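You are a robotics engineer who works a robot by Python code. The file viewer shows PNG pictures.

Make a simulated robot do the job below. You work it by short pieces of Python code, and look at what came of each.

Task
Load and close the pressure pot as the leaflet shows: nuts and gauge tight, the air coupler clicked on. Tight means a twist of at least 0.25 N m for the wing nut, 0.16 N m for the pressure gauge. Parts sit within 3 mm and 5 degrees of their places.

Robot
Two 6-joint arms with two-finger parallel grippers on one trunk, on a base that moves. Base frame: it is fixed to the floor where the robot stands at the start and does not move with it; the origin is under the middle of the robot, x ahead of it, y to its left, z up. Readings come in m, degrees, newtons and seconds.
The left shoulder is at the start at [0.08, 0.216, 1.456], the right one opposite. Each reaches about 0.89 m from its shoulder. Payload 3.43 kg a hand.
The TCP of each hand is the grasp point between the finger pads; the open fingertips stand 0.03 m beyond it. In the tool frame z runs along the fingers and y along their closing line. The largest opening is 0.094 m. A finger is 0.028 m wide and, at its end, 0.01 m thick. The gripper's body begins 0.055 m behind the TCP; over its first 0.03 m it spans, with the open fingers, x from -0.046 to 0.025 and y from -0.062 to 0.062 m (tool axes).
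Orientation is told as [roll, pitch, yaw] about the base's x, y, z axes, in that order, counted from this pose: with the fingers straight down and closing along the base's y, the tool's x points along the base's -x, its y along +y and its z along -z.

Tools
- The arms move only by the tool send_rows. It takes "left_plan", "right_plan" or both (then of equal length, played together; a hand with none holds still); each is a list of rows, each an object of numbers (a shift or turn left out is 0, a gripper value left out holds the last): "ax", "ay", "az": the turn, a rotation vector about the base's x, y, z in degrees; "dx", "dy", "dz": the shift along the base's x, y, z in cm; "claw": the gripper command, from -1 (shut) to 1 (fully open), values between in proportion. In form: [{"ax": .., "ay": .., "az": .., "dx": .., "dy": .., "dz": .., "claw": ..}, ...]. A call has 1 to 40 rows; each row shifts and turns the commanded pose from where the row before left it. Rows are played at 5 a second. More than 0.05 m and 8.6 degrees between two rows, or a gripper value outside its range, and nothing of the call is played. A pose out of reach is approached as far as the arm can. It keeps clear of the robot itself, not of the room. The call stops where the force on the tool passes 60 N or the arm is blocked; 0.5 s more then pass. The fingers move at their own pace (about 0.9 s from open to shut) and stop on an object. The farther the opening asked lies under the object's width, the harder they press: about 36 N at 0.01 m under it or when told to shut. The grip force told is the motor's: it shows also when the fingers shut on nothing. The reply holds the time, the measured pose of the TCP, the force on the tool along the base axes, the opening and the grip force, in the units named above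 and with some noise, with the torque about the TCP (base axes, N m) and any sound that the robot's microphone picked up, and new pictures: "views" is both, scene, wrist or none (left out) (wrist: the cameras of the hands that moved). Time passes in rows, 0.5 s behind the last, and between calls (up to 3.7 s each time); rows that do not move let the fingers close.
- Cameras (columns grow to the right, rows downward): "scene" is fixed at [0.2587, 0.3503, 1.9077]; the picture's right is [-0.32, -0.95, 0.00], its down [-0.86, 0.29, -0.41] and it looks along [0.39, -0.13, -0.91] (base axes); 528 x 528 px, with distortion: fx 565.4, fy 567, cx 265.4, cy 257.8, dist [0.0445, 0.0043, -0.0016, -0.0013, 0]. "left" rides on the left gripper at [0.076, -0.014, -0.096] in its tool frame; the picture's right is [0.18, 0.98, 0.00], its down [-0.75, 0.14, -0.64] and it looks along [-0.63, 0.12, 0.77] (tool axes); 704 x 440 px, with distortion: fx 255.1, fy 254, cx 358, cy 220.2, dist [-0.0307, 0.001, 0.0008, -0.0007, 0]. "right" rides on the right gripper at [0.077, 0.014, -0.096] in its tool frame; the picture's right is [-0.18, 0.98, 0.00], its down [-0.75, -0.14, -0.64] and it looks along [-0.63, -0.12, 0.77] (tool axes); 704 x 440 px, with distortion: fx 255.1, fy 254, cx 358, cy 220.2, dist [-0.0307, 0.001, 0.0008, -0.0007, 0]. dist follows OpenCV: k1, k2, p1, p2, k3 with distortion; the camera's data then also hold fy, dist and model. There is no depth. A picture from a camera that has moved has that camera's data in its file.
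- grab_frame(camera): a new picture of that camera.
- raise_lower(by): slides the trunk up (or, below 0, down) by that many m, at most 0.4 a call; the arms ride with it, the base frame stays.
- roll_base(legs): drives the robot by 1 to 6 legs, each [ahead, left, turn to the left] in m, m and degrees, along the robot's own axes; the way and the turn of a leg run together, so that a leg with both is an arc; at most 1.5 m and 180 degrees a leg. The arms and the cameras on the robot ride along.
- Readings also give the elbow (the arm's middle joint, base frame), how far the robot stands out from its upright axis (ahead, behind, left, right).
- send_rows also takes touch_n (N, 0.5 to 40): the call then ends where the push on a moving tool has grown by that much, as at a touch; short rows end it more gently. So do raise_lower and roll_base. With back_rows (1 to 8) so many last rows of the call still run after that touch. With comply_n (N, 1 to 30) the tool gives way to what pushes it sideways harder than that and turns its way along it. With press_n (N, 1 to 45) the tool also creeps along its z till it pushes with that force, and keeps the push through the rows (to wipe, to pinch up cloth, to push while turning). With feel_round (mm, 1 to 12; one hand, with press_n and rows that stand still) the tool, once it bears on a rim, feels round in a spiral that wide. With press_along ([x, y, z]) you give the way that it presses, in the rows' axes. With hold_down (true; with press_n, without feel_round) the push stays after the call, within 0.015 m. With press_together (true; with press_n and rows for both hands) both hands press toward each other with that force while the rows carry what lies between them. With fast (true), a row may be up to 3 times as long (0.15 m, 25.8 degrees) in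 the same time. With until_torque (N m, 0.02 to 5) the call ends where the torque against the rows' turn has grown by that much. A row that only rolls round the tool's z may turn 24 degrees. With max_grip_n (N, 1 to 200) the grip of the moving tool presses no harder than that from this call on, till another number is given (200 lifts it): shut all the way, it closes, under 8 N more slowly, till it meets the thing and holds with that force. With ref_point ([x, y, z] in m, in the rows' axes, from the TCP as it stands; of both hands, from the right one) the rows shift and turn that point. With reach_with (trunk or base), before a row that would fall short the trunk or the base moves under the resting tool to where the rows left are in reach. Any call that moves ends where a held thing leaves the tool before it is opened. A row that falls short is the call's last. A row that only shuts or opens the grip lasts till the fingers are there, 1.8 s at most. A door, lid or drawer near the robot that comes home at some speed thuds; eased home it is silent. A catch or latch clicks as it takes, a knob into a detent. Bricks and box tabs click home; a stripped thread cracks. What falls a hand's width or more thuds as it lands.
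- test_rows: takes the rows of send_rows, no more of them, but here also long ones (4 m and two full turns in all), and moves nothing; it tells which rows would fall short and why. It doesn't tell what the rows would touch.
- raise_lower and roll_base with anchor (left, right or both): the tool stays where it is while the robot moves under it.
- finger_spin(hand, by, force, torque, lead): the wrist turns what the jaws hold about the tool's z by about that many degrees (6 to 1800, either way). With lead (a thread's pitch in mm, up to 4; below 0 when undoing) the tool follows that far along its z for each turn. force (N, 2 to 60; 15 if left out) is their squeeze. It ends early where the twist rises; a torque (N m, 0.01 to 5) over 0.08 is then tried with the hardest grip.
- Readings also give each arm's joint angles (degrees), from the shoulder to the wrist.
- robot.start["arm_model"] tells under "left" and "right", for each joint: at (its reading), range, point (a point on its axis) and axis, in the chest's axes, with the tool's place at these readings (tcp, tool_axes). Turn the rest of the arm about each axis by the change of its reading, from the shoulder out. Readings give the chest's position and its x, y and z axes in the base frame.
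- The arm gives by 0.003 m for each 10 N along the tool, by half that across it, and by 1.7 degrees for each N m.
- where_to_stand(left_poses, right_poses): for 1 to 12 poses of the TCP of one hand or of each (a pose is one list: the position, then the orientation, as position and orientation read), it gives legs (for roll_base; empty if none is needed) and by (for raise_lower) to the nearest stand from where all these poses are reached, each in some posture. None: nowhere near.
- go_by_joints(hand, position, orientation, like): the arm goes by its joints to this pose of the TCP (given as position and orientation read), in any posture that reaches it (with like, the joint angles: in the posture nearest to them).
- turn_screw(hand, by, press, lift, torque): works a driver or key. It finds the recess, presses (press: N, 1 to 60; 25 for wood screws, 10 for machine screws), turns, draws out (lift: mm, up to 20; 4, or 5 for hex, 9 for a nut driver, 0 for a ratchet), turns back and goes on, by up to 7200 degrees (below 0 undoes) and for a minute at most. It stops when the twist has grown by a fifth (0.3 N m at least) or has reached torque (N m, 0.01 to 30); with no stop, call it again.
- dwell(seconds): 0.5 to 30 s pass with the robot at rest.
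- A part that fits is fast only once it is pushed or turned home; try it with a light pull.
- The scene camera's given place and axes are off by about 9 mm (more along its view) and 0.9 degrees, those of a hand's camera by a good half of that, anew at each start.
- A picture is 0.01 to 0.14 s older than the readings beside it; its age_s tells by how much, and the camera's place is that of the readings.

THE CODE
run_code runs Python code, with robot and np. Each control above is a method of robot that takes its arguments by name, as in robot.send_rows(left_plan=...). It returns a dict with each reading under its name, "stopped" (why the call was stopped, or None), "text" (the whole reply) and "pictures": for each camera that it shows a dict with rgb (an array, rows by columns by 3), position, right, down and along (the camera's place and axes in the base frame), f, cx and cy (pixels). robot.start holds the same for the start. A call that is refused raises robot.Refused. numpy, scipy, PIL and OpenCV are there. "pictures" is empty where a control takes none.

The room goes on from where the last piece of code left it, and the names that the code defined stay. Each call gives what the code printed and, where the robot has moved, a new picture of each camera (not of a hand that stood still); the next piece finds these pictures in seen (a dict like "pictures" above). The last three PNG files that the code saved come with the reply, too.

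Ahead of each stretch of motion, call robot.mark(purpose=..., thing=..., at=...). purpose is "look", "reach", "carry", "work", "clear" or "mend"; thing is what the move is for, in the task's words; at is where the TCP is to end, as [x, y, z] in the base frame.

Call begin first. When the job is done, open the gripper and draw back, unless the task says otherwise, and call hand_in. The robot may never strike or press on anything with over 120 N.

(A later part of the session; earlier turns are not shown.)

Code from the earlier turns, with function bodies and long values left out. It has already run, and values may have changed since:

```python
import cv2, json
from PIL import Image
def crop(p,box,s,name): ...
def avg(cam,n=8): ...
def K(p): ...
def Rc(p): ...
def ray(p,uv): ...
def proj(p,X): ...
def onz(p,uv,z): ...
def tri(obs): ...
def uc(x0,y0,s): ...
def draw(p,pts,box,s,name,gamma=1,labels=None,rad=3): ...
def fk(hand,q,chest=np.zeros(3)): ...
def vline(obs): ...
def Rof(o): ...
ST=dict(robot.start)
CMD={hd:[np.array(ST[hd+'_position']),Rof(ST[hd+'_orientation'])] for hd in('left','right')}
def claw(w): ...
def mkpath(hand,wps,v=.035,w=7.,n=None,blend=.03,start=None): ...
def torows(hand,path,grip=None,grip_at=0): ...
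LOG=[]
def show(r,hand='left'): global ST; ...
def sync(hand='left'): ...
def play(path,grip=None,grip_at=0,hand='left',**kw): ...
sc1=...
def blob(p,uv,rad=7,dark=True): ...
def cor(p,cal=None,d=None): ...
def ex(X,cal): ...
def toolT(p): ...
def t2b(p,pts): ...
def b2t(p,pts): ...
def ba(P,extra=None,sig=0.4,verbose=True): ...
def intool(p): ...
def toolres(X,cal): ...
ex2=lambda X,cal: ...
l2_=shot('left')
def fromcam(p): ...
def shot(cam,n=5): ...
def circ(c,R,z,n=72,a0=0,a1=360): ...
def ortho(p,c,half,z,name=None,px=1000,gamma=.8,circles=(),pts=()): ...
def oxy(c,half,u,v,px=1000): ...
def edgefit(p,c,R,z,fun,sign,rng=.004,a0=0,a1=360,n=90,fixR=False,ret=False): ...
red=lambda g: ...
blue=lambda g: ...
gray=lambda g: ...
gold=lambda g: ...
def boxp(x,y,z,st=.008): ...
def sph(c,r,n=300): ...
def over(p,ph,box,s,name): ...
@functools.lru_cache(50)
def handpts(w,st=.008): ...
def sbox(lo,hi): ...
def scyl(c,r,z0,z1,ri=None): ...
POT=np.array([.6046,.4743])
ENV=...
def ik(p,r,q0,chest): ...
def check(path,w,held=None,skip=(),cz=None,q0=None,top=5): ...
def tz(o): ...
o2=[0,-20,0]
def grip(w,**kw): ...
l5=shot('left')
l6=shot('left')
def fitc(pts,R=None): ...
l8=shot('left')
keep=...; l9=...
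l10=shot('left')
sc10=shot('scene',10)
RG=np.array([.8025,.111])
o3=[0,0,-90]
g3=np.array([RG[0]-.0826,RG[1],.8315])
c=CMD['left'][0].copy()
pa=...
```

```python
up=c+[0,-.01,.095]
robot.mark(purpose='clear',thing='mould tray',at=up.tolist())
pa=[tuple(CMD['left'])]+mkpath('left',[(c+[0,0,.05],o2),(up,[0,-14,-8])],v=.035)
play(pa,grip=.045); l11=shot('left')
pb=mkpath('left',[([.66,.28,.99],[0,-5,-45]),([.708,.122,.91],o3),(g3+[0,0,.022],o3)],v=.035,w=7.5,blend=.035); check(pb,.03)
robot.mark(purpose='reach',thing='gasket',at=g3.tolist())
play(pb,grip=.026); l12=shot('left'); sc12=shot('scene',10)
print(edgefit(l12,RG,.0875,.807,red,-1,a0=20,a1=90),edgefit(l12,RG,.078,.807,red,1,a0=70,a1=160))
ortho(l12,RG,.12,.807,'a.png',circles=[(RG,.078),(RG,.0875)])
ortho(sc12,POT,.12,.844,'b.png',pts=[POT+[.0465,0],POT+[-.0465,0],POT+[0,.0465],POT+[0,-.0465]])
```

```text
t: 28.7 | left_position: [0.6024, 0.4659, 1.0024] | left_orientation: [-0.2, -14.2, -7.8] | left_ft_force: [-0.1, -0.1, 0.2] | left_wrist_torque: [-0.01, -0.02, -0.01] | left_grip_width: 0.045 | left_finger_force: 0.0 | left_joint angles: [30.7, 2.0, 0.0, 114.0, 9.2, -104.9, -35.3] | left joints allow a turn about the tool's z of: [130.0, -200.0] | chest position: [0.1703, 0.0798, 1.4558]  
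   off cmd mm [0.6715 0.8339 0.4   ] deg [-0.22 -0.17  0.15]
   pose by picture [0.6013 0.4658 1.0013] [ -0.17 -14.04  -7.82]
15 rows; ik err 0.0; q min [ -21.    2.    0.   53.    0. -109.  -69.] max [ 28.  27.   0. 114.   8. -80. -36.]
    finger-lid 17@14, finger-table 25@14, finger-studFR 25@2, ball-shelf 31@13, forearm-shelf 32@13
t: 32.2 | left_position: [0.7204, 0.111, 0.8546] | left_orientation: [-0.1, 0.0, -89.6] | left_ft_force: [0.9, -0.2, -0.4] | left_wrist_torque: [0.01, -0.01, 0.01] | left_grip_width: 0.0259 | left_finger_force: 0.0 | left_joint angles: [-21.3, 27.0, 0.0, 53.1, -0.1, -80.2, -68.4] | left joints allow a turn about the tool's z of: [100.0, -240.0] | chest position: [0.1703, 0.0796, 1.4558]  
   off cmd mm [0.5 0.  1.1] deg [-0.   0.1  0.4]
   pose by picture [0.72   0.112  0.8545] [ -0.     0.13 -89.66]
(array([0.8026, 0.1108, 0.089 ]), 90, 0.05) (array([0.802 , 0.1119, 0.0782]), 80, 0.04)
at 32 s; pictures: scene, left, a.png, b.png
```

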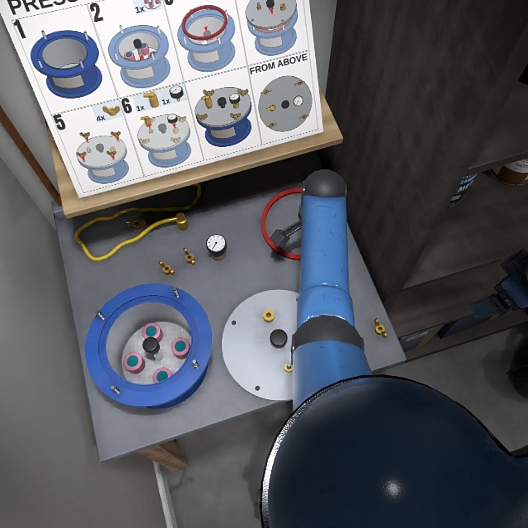

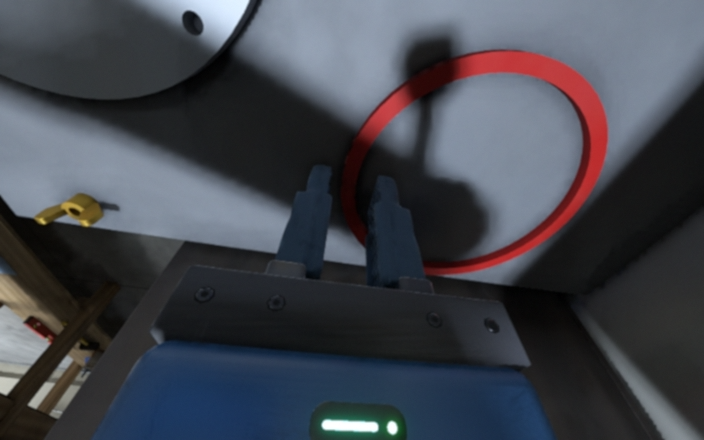

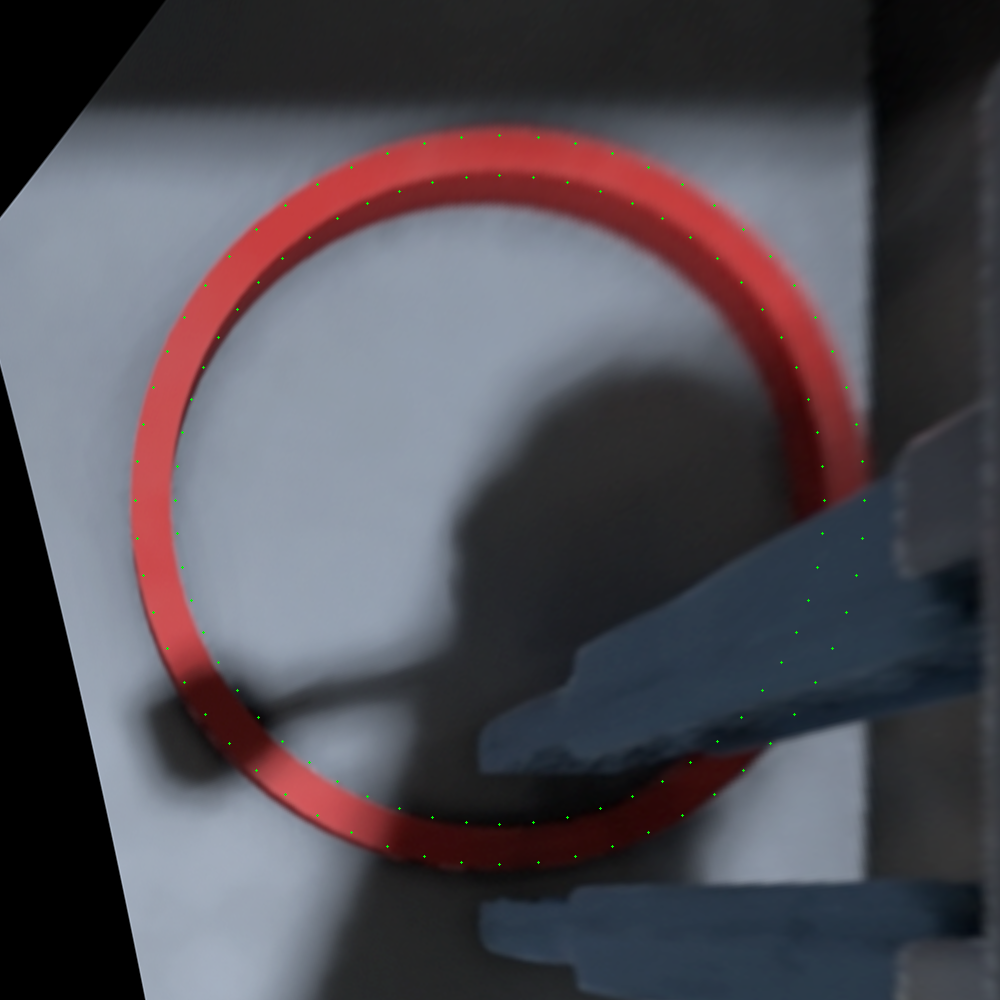

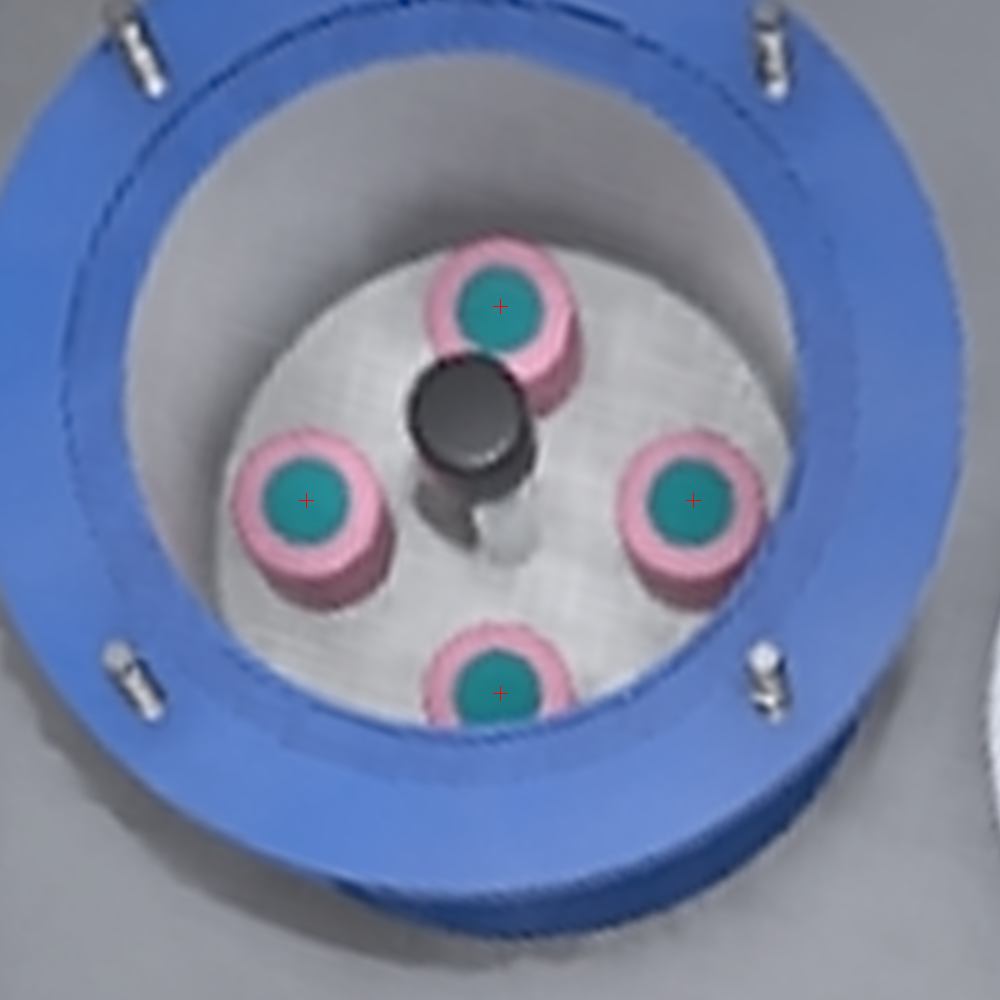

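```python
Image.fromarray(np.vstack([l9['rgb'],l11['rgb']])).save('a.png')
d=np.abs(sc12['rgb'].astype(int)-sc10['rgb']).clip(0,85)*3
Image.fromarray(cv2.resize(np.hstack([sc12['rgb'],d.astype(np.uint8)])[130:470],None,fx=1.7,fy=1.7)).save('b.png')
print(LOG[-2]['text'][-300:]);print(LOG[-1]['text'][-300:])
LID=onz(cor(sc12),(277,344),.8094)[:2]; print(LID,edgefit(sc12,LID,.1125,.8094,gray,-1,a0=0,a1=170))
r12=shot('right'); crop(r12,(440,40,704,320),4,'c.png')
```

```text
llow a turn about the tool's z of: [130.0, -200.0]
trunk travel left (down, up): [-0.788, 0.052]
robot x, y, heading: [0.1696, 0.0771, -0.1]
stands out: [0.464, 0.375, 0.448, 0.374]
chest position: [0.1703, 0.0798, 1.4558]
chest axes: [[1.0, 0.0, -0.0002], [0.0, 1.0, -0.0001], [0.0002, 0.0001, 1.0]]
llow a turn about the tool's z of: [100.0, -240.0]
trunk travel left (down, up): [-0.788, 0.052]
robot x, y, heading: [0.1696, 0.0771, -0.1]
stands out: [0.599, 0.375, 0.374, 0.374]
chest position: [0.1703, 0.0796, 1.4558]
chest axes: [[1.0, 0.0, -0.0002], [0.0, 1.0, 0.0001], [0.0002, -0.0001, 1.0]]
[0.5581 0.2475] (array([0.5605, 0.2439, 0.113 ]), 74, 0.18)
   pose by picture [ 0.4793 -0.1362  0.9797] [  0.1  -12.14  20.05]
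at 32 s; pictures: a.png, b.png, c.png
```

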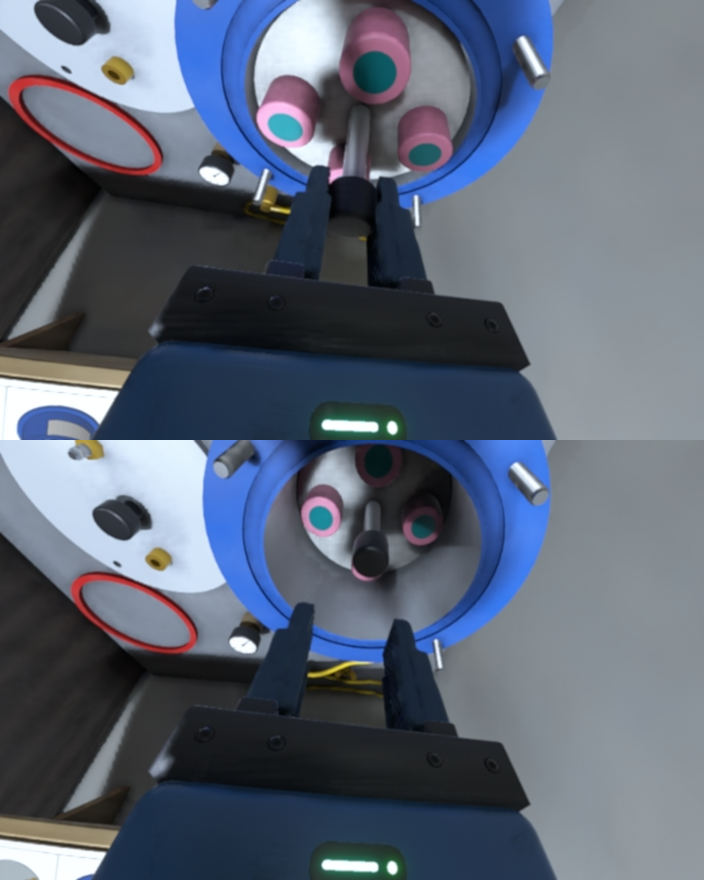

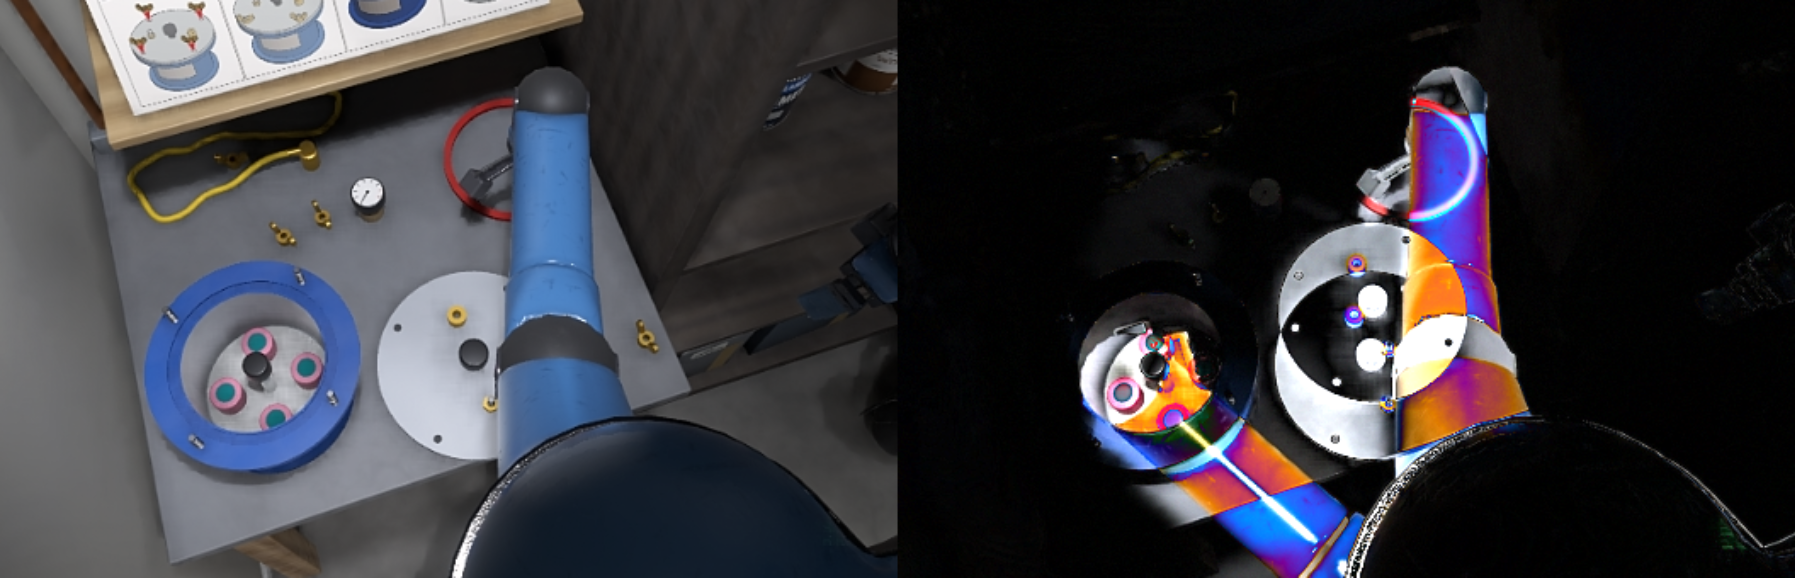

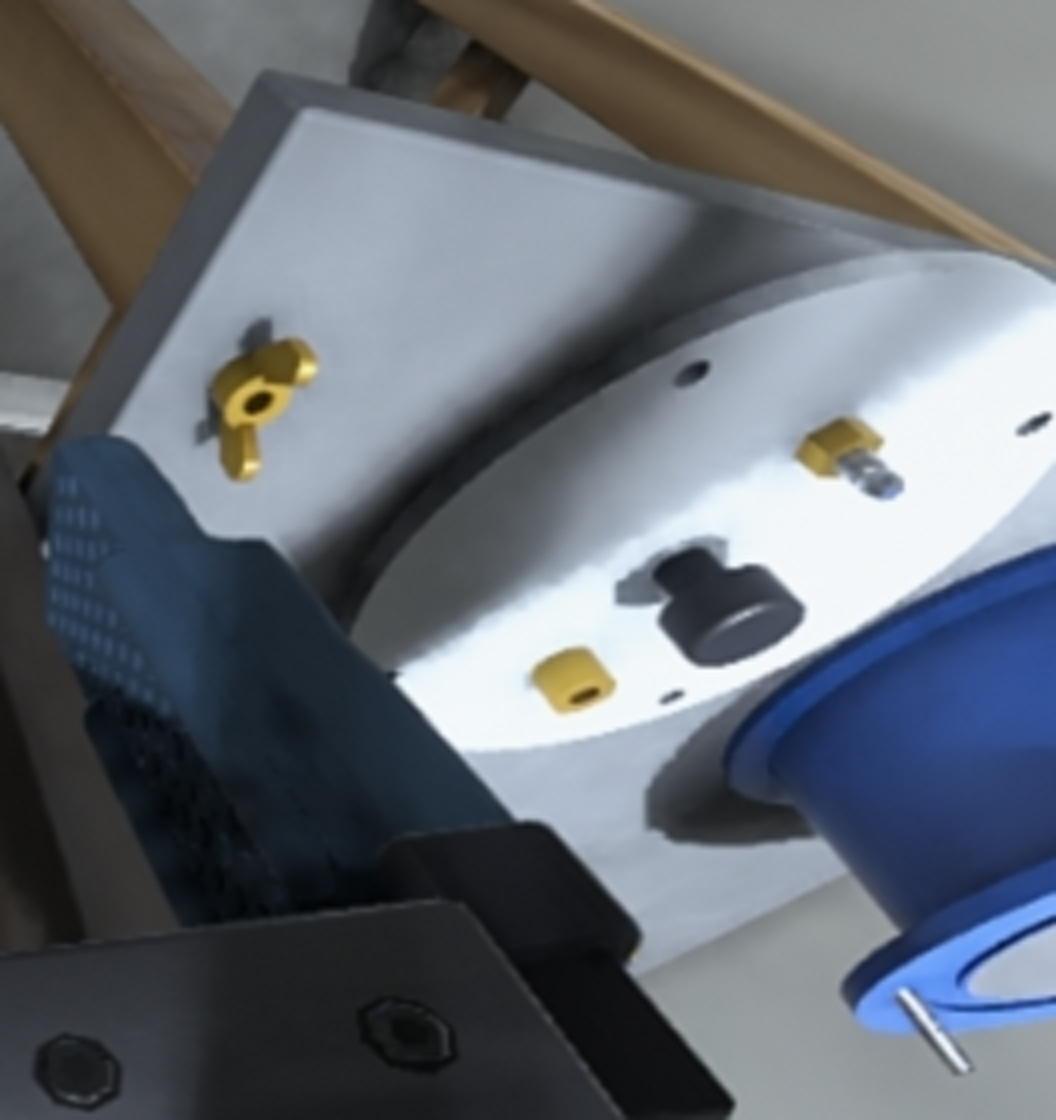

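```python
LID=np.array([.5605,.2439])
def setlid(c,z0,yaw):
    e=np.array([np.cos(np.radians(yaw)),np.sin(np.radians(yaw))])*.055
    ENV.update(lid=scyl(c,.113,z0,z0+.009),lidknob=scyl(c,.018,z0,z0+.046),port=scyl(c+e,.012,z0,z0+.026),nip=scyl(c-e,.009,z0,z0+.036))
setlid(LID,.80,0)
c=CMD['left'][0].copy(); rr=CMD['left'][1]
path=[(np.array([c[0]-.0005,c[1],z]),rr) for z in(.849,.844,.839,.836,.834,.8325,.831,.8295,.828)]
r=play(path,touch_n=2); l13=shot('left')
```

```text
t: 34.7 | left_position: [0.7205, 0.1109, 0.8304] | left_orientation: [0.0, 0.0, -89.6] | left_ft_force: [0.0, 0.2, 1.2] | left_wrist_torque: [0.0, -0.02, -0.01] | left_grip_width: 0.0259 | left_finger_force: 0.0 | left_joint angles: [-21.3, 29.2, 0.0, 44.8, -0.1, -74.1, -68.3] | left joints allow a turn about the tool's z of: [100.0, -240.0] | chest position: [0.1701, 0.0797, 1.4558] | stopped in row 9 (left hand): the force on the tool changed by as much as was asked; the commanded pose now lies on the row's line, as far along as the tool got | STOPPED stopped in row 9 (left hand): the force on the tool changed by as much as was asked; the commanded pose now lies on the row's line, as far along as the tool got
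   pose by picture [0.7203 0.1115 0.8301] [ -0.04   0.1  -89.65]
at 35 s; pictures: scene, left
```

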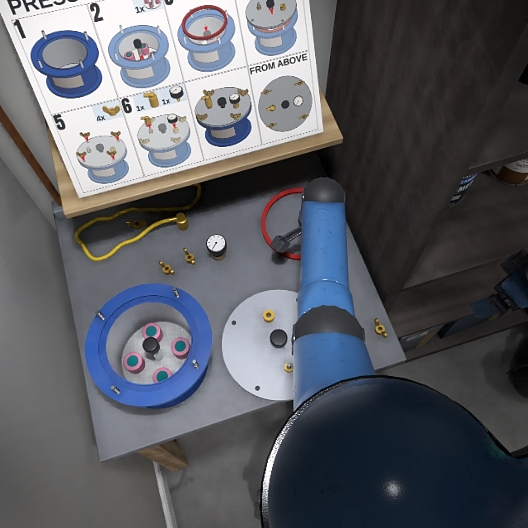

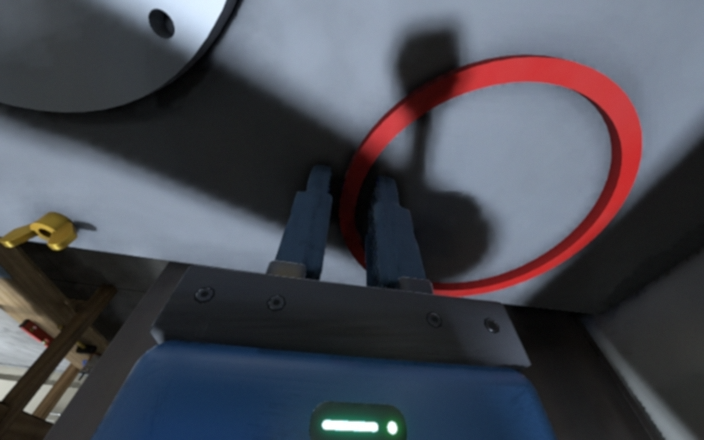

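```python
CMD['left']=[np.array([.7202,.111,.8302]),rr]
play([(CMD['left'][0]+[0,0,.0007],rr)]+[(CMD['left'][0]+[0,0,.0007],rr)]*2,grip=0)
l14=shot('left')
for a in range(-30,50,8):
    pts,T=fk('left',[0,a,0,114.5-a,0,-114.5,0]); w=pts[5]-pts[1]; print(a,round(w[0],3),round(-w[2],3))
ortho(l14,RG,.12,.8075,'a.png',circles=[(RG,.078),(RG,.0875)])
```

```text
t: 35.8 | left_position: [0.7203, 0.1114, 0.8318] | left_orientation: [-0.1, 0.0, -89.6] | left_ft_force: [0.2, -0.9, -0.3] | left_mean force: [0.16, 0.08, -0.21] | left_wrist_torque: [0.02, 0.03, 0.0] | left_grip_width: 0.0093 | left_finger_force: 36.3 | left_joint angles: [-21.3, 29.2, 0.0, 45.0, -0.1, -74.3, -68.3] | left joints allow a turn about the tool's z of: [100.0, -240.0] | chest position: [0.1704, 0.0796, 1.4558]  
   off cmd mm [0.1 0.4 0.9] deg [-0.   0.1  0.4]
   pose by picture [0.7198 0.1101 0.8307] [ -0.11   0.13 -89.63]
-30 0.155 0.234
-22 0.203 0.252
-14 0.253 0.263
-6 0.303 0.266
2 0.354 0.263
10 0.404 0.252
18 0.452 0.235
26 0.496 0.211
34 0.538 0.182
42 0.574 0.146
at 36 s; pictures: scene, left, a.png
```

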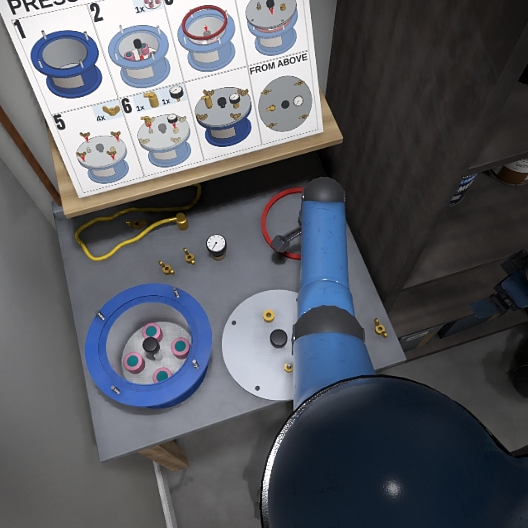

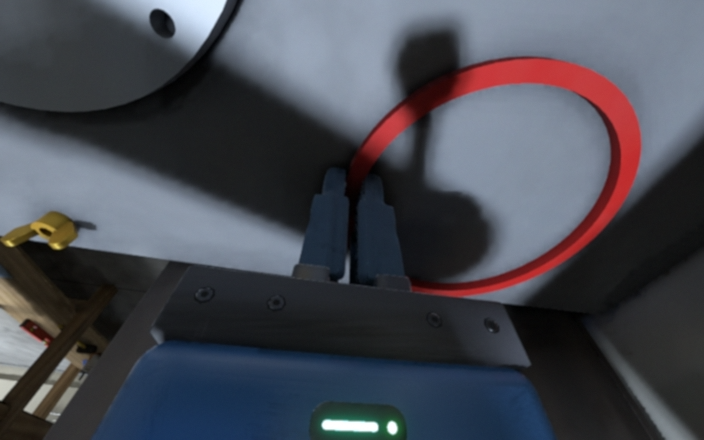

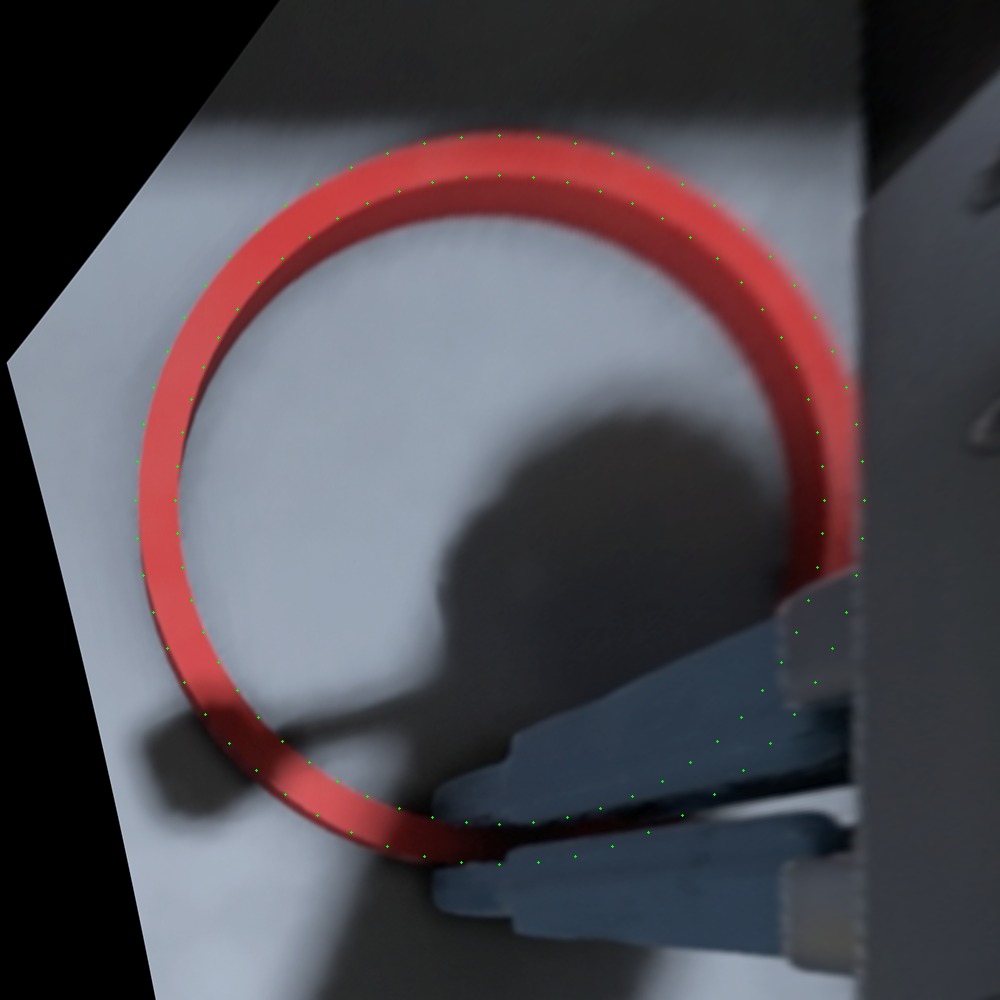

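```python
gr=np.array([POT[0],POT[1]-.0826,.95])
robot.mark(purpose='carry',thing='gasket',at=gr.tolist())
def trunk(by,**kw):
    z0=ST['trunk travel left (down, up)'][1]
    r=show(robot.raise_lower(by=by,**kw)); dz=z0-r['trunk travel left (down, up)'][1]; print('   trunk moved',round(dz,4),r['trunk travel left (down, up)'])
    if kw.get('anchor') not in('left','both'): CMD['left'][0]=CMD['left'][0]+[0,0,dz]
    return r
trunk(.048); l15=shot('left')
ortho(l15,RG,.12,.8075+.048,'a.png',circles=[(RG,.078),(RG,.0875)])
ringp=np.vstack([circ((0,.0826),.088,z,60) for z in(.023,.031)])
c=CMD['left'][0].copy()
pc=mkpath('left',[([.68,.14,.97],[0,0,-75]),([.635,.26,1.005],[0,0,-38]),([gr[0],gr[1],1.005],[0,0,0]),([gr[0],gr[1],.97],[0,0,0])],v=.03,w=7,blend=.02); check(pc,.01,ringp,top=6)
```

```text
t: 37.0 | left_position: [0.7198, 0.1111, 0.8792] | left_orientation: [-0.1, 0.0, -89.6] | left_ft_force: [0.1, -0.3, -0.7] | left_wrist_torque: [0.01, 0.05, -0.02] | left_grip_width: 0.0093 | left_finger_force: 35.8 | left_joint angles: [-21.3, 29.1, 0.0, 45.2, -0.1, -74.4, -68.3] | chest position: [0.1703, 0.078, 1.5033]  
   trunk moved 0.048 [-0.836, 0.004]
   pose by picture [0.7199 0.1106 0.8797] [ -0.1    0.14 -89.59]
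17 rows; ik err 0.0; q min [ -21.    2.    0.   51.    0. -109.  -67.] max [ 15.  27.   0. 106.   0. -78. -15.]
    held-studNL 7@16, held-studFL 7@15, held-studNR 7@16, held-studFR 7@15, held-flange 20@16, finger-flange 21@16
at 37 s; pictures: scene, right, left, a.png
```

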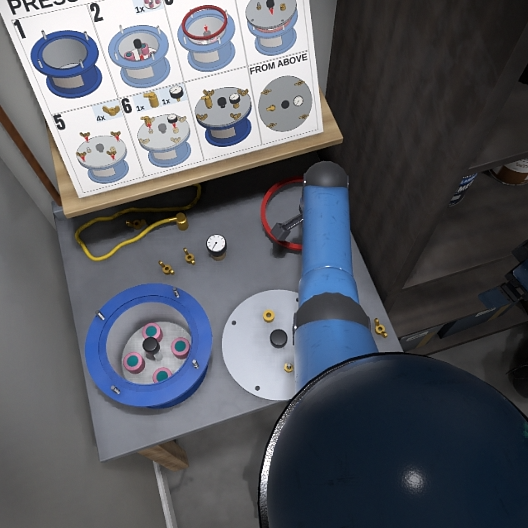

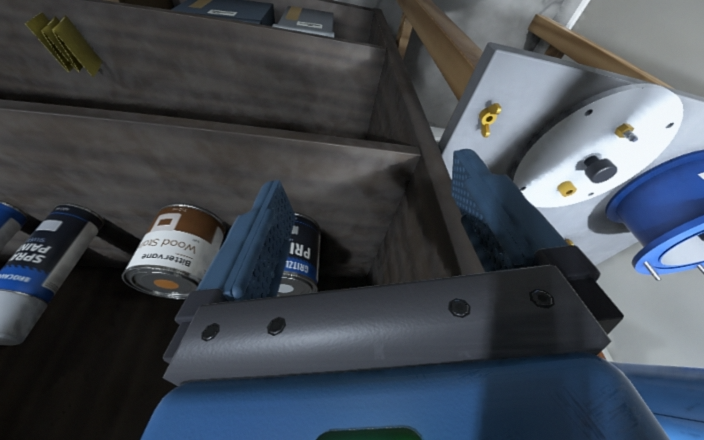

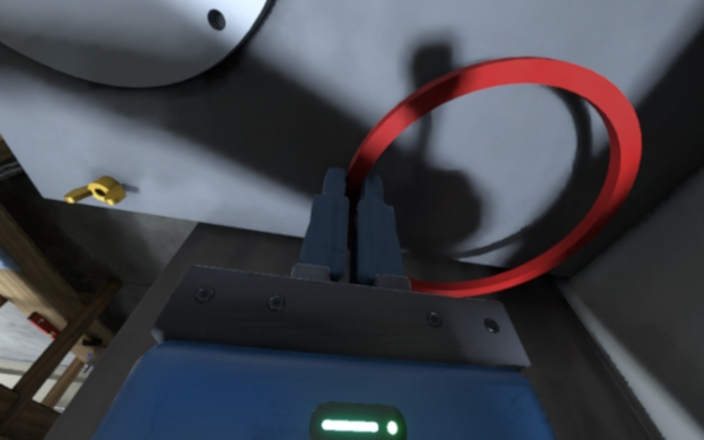

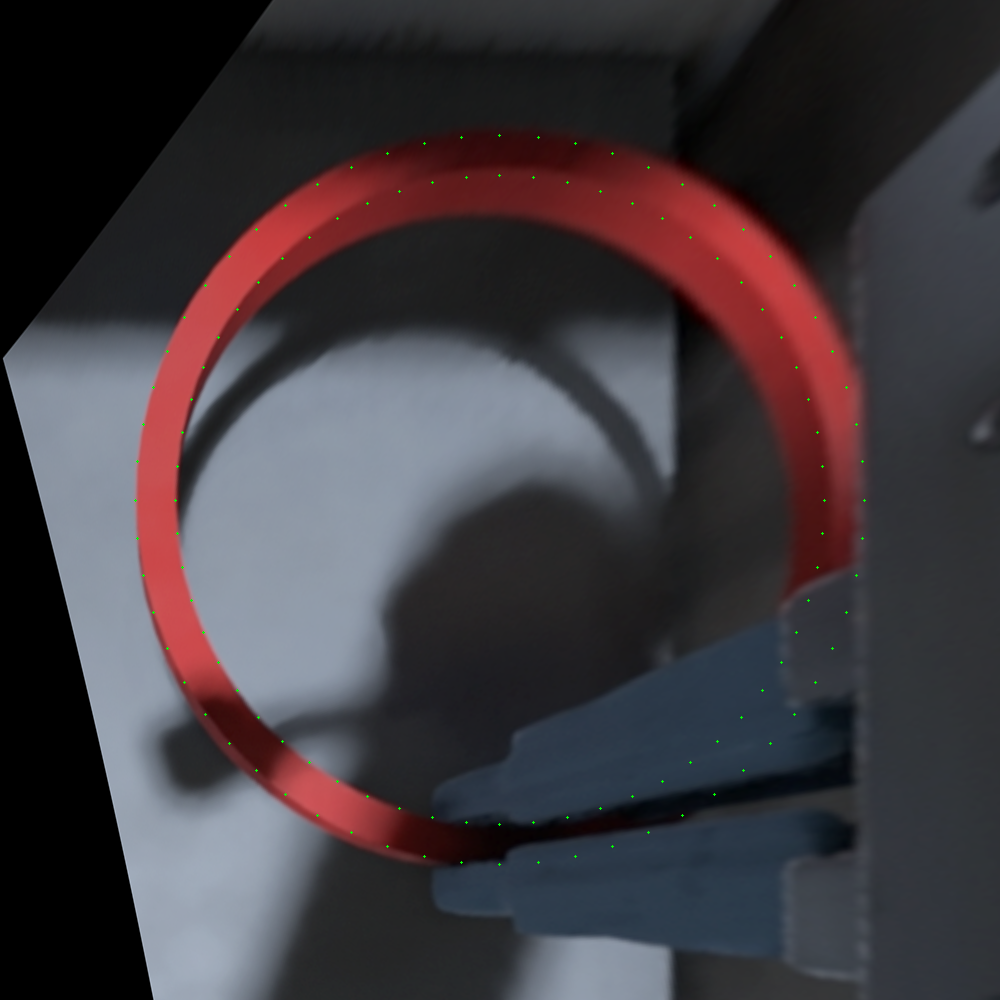

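```python
pc=mkpath('left',[([.68,.14,.97],[0,0,-75]),([.635,.26,1.005],[0,0,-38]),([gr[0],gr[1]-.0005,1.008],[0,0,0]),([gr[0],gr[1]-.0005,.960],[0,0,0])],v=.028,w=7,blend=.016); check(pc,.01,ringp,top=4)
play(pc); l16=shot('left')
ortho(l16,POT,.125,.919,'a.png',circles=[(POT,.0765),(POT,.089),(POT,.1127)])
zr=l16['tcp'][2]-.0233
ortho(l16,POT,.125,zr,'b.png',circles=[(POT,.078),(POT,.0875)])
print('flange',edgefit(l16,POT,.1127,.919,blue,-1,a0=55,a1=255))
print('ring',edgefit(l16,POT,.0875,zr,red,-1,a0=10,a1=160),edgefit(l16,POT,.078,zr,red,1,a0=180,a1=250))
print('ring on table',edgefit(l14,RG,.0875,l14['tcp'][2]-.0233,red,-1,a0=-80,a1=70),l14['tcp'])
```

```text
18 rows; ik err 0.0; q min [ -21.    2.    0.   51.    0. -109.  -67.] max [ 15.  27.   0. 106.   0. -78. -15.]
    held-studNR 7@16, held-studFR 7@16, held-studNL 8@17, held-studFL 8@16
t: 41.1 | left_position: [0.6052, 0.3917, 0.9591] | left_orientation: [-0.2, 0.0, 0.4] | left_ft_force: [0.0, 0.2, -0.4] | left_wrist_torque: [-0.04, 0.0, 0.04] | left_grip_width: 0.0093 | left_finger_force: 35.9 | left_joint angles: [15.4, 1.9, 0.0, 98.7, 0.2, -100.6, -15.0] | left joints allow a turn about the tool's z of: [150.0, -180.0] | chest position: [0.1698, 0.0783, 1.5034]  
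   off cmd mm [ 0.6  0.5 -0.9] deg [-0.2 -0.   0.4]
   pose by picture [0.6044 0.3906 0.9603] [-0.18  0.04  0.45]
flange (array([0.606 , 0.4747, 0.1144]), 52, 0.09)
ring (array([0.6044, 0.4727, 0.088 ]), 90, 0.1) (array([0.6032, 0.472 , 0.0768]), 79, 0.09)
ring on table (array([0.8032, 0.1101, 0.0873]), 90, 0.14) [0.7198 0.1101 0.8307]
at 41 s; pictures: scene, left, a.png, b.png
```

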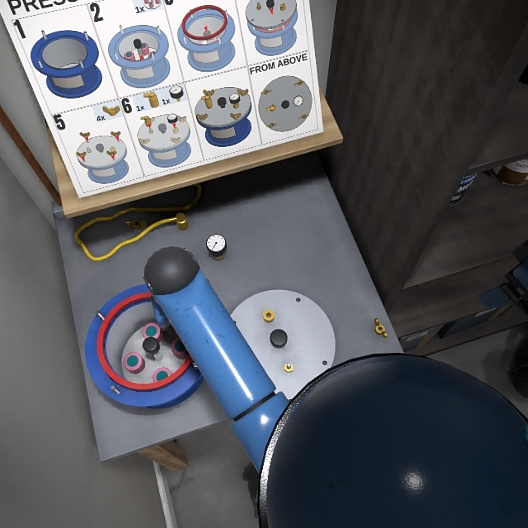

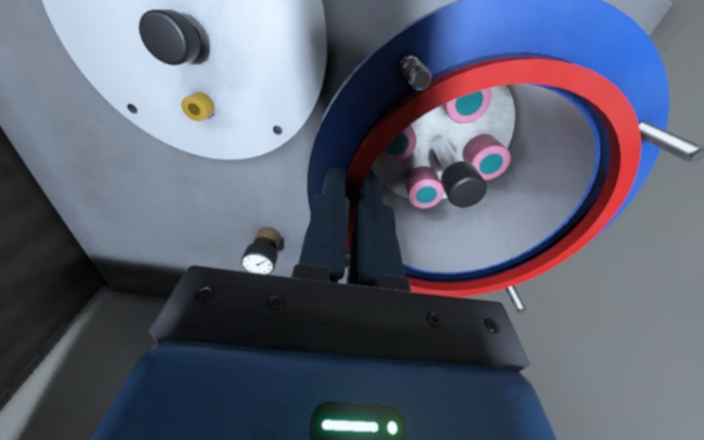

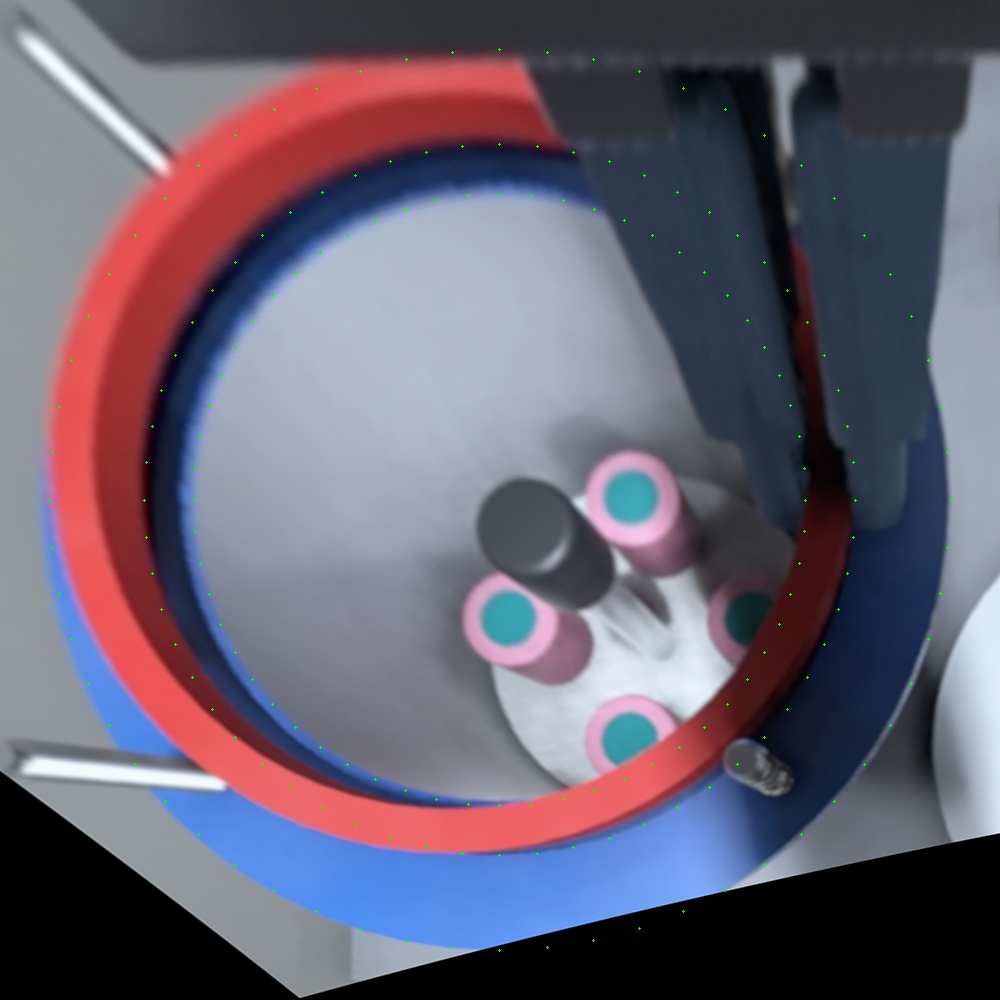

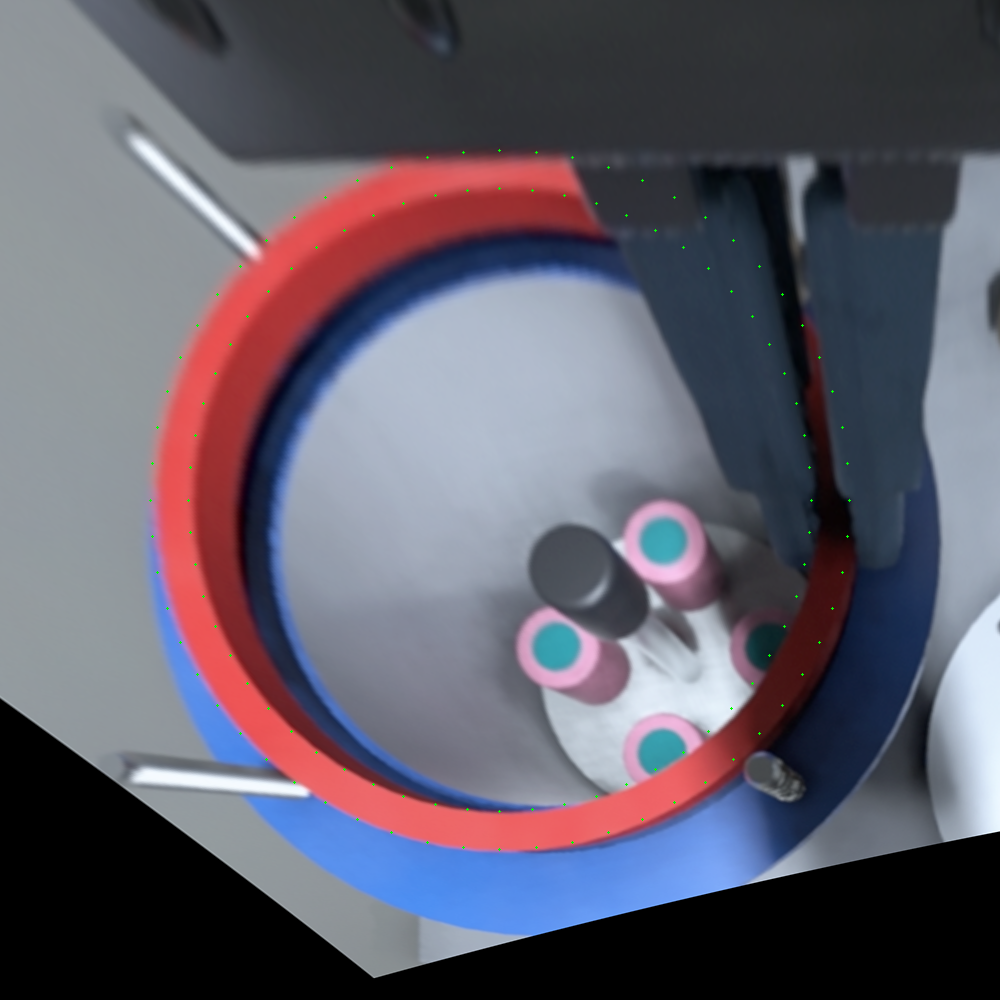

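```python
c=CMD['left'][0].copy(); rr=CMD['left'][1]
def down(zs,xy=None,touch=2,**kw):
    c=CMD['left'][0].copy(); rr=CMD['left'][1]; xy=c[:2] if xy is None else xy
    r=play([(np.array([xy[0],xy[1],z]),rr) for z in zs],touch_n=touch,**kw); p=shot('left')
    CMD['left']=[np.array([xy[0],xy[1],(p['tcp'][2]+p['read'][2])/2 if r['stopped'] else zs[-1]]),rr]; p['cmd']=list(CMD['left']); return r,p
r,l17=down([.957,.9545,.953,.9515,.950,.9485,.947],c[:2]+[.0003,.0003])
zr=l17['tcp'][2]-.0233
ortho(l17,POT,.125,zr-.007,'a.png',circles=[(POT,.0765),(POT,.089),(POT,.1127)])
print('flange',edgefit(l17,POT,.1127,zr-.0067,blue,-1,a0=55,a1=255))
print('ring',edgefit(l17,POT,.0875,zr,red,-1,a0=10,a1=160),edgefit(l17,POT,.078,zr,red,1,a0=180,a1=250))
```

```text
t: 43.0 | left_position: [0.6051, 0.3914, 0.9512] | left_orientation: [-0.2, 0.1, 0.5] | left_ft_force: [0.2, -0.2, 0.9] | left_wrist_torque: [0.01, 0.06, 0.01] | left_grip_width: 0.0094 | left_finger_force: 36.2 | left_joint angles: [15.4, 1.8, 0.0, 97.1, 0.1, -99.0, -14.9] | left joints allow a turn about the tool's z of: [150.0, -180.0] | chest position: [0.17, 0.0786, 1.5043] | stopped in row 7 (left hand): the force on the tool changed by as much as was asked; the commanded pose now lies on the row's line, as far along as the tool got | STOPPED stopped in row 7 (left hand): the force on the tool changed by as much as was asked; the commanded pose now lies on the row's line, as far along as the tool got
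   pose by picture [0.604  0.3898 0.9505] [-0.23  0.2   0.47]
flange (array([0.6041, 0.4721, 0.1121]), 64, 0.11)
ring (array([0.6037, 0.4724, 0.0877]), 90, 0.08) (array([0.6032, 0.4716, 0.0772]), 65, 0.05)
at 43 s; pictures: scene, left, a.png
```

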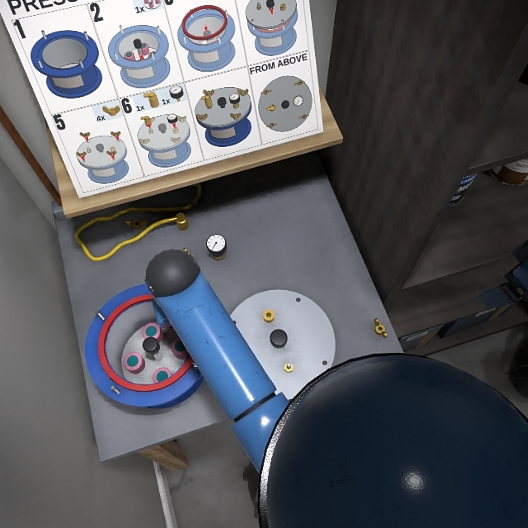

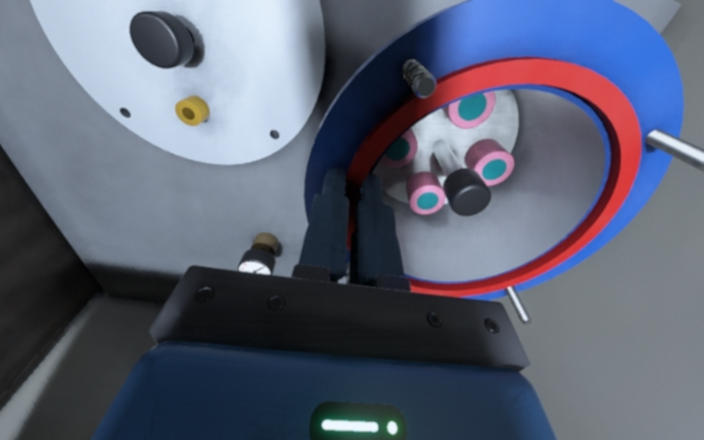

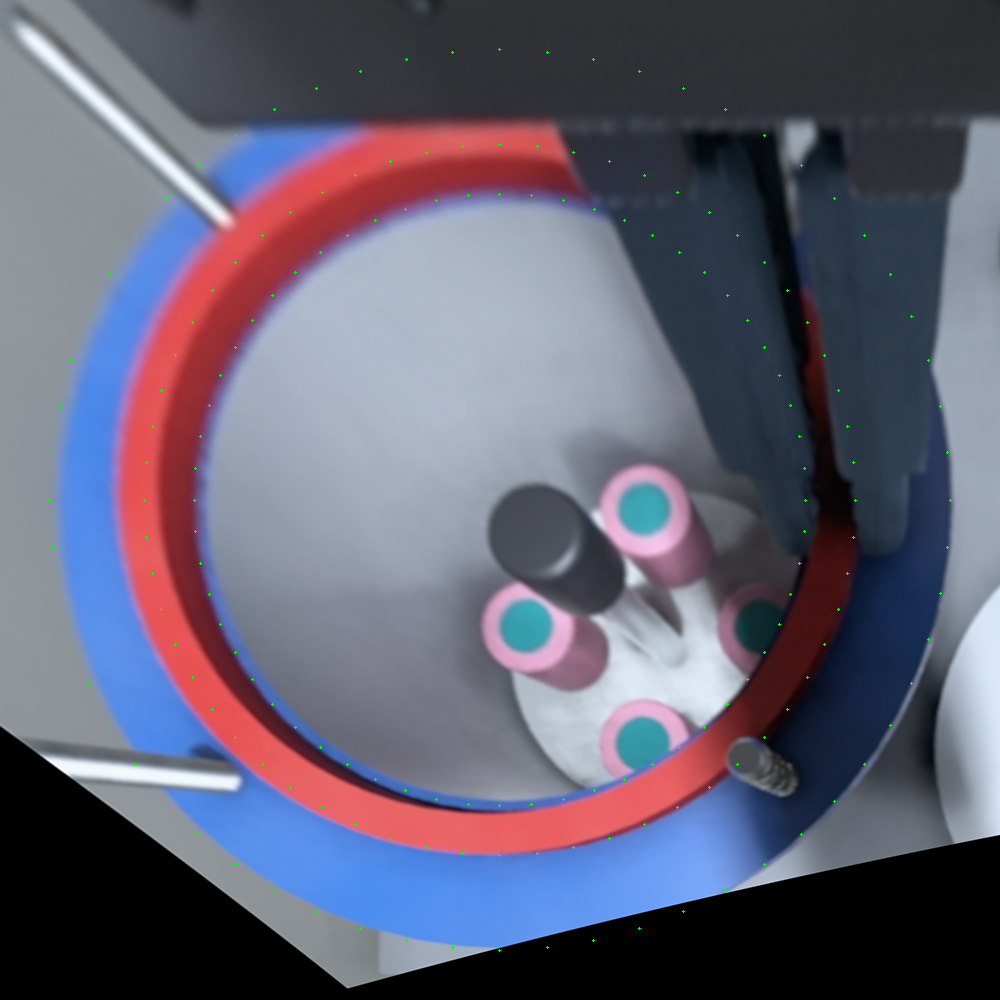

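```python
c=CMD['left'][0].copy(); rr=CMD['left'][1]
robot.mark(purpose='clear',thing='gasket',at=(c+[0,0,.025]).tolist())
play([(c+[0,0,.0005],rr)]*3+[(c+[0,0,z],rr) for z in(.008,.02,.025)],grip=.022); l18=shot('left'); sc18=shot('scene',10); r18=shot('right')
ortho(l18,POT,.125,.9205,'a.png',circles=[(POT,.089),(POT,.1127)])
print('flange',edgefit(l18,POT,.1127,.9205,blue,-1,a0=55,a1=255))
for zr in(.923,.925,.927): print('ring',zr,edgefit(l18,POT,.0875,zr,red,-1,a0=0,a1=160))
ortho(l18,LID,.125,.8094,'b.png',circles=[(LID,.1127)])
```

```text
t: 45.0 | left_position: [0.6036, 0.392, 0.9762] | left_orientation: [-0.2, 0.1, 0.4] | left_ft_force: [0.6, -0.5, -0.4] | left_wrist_torque: [0.01, 0.03, -0.02] | left_grip_width: 0.0226 | left_finger_force: 0.1 | left_joint angles: [15.4, 2.1, 0.0, 101.3, 0.2, -103.5, -14.9] | left joints allow a turn about the tool's z of: [150.0, -180.0] | chest position: [0.17, 0.0786, 1.5043]  
   off cmd mm [-1.3    0.5    0.359] deg [-0.2  0.1  0.4]
   pose by picture [0.6045 0.391  0.976 ] [-0.18 -0.02  0.48]
   pose by picture [ 0.4801 -0.1362  1.027 ] [  0.16 -12.12  19.97]
flange (array([0.6045, 0.4732, 0.112 ]), 63, 0.13)
ring 0.923 (array([0.6048, 0.4736, 0.0897]), 90, 0.15)
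ring 0.925 (array([0.6036, 0.4723, 0.0885]), 90, 0.17)
ring 0.927 (array([0.603 , 0.4718, 0.0871]), 90, 0.1)
at 45 s; pictures: scene, left, a.png, b.png
```

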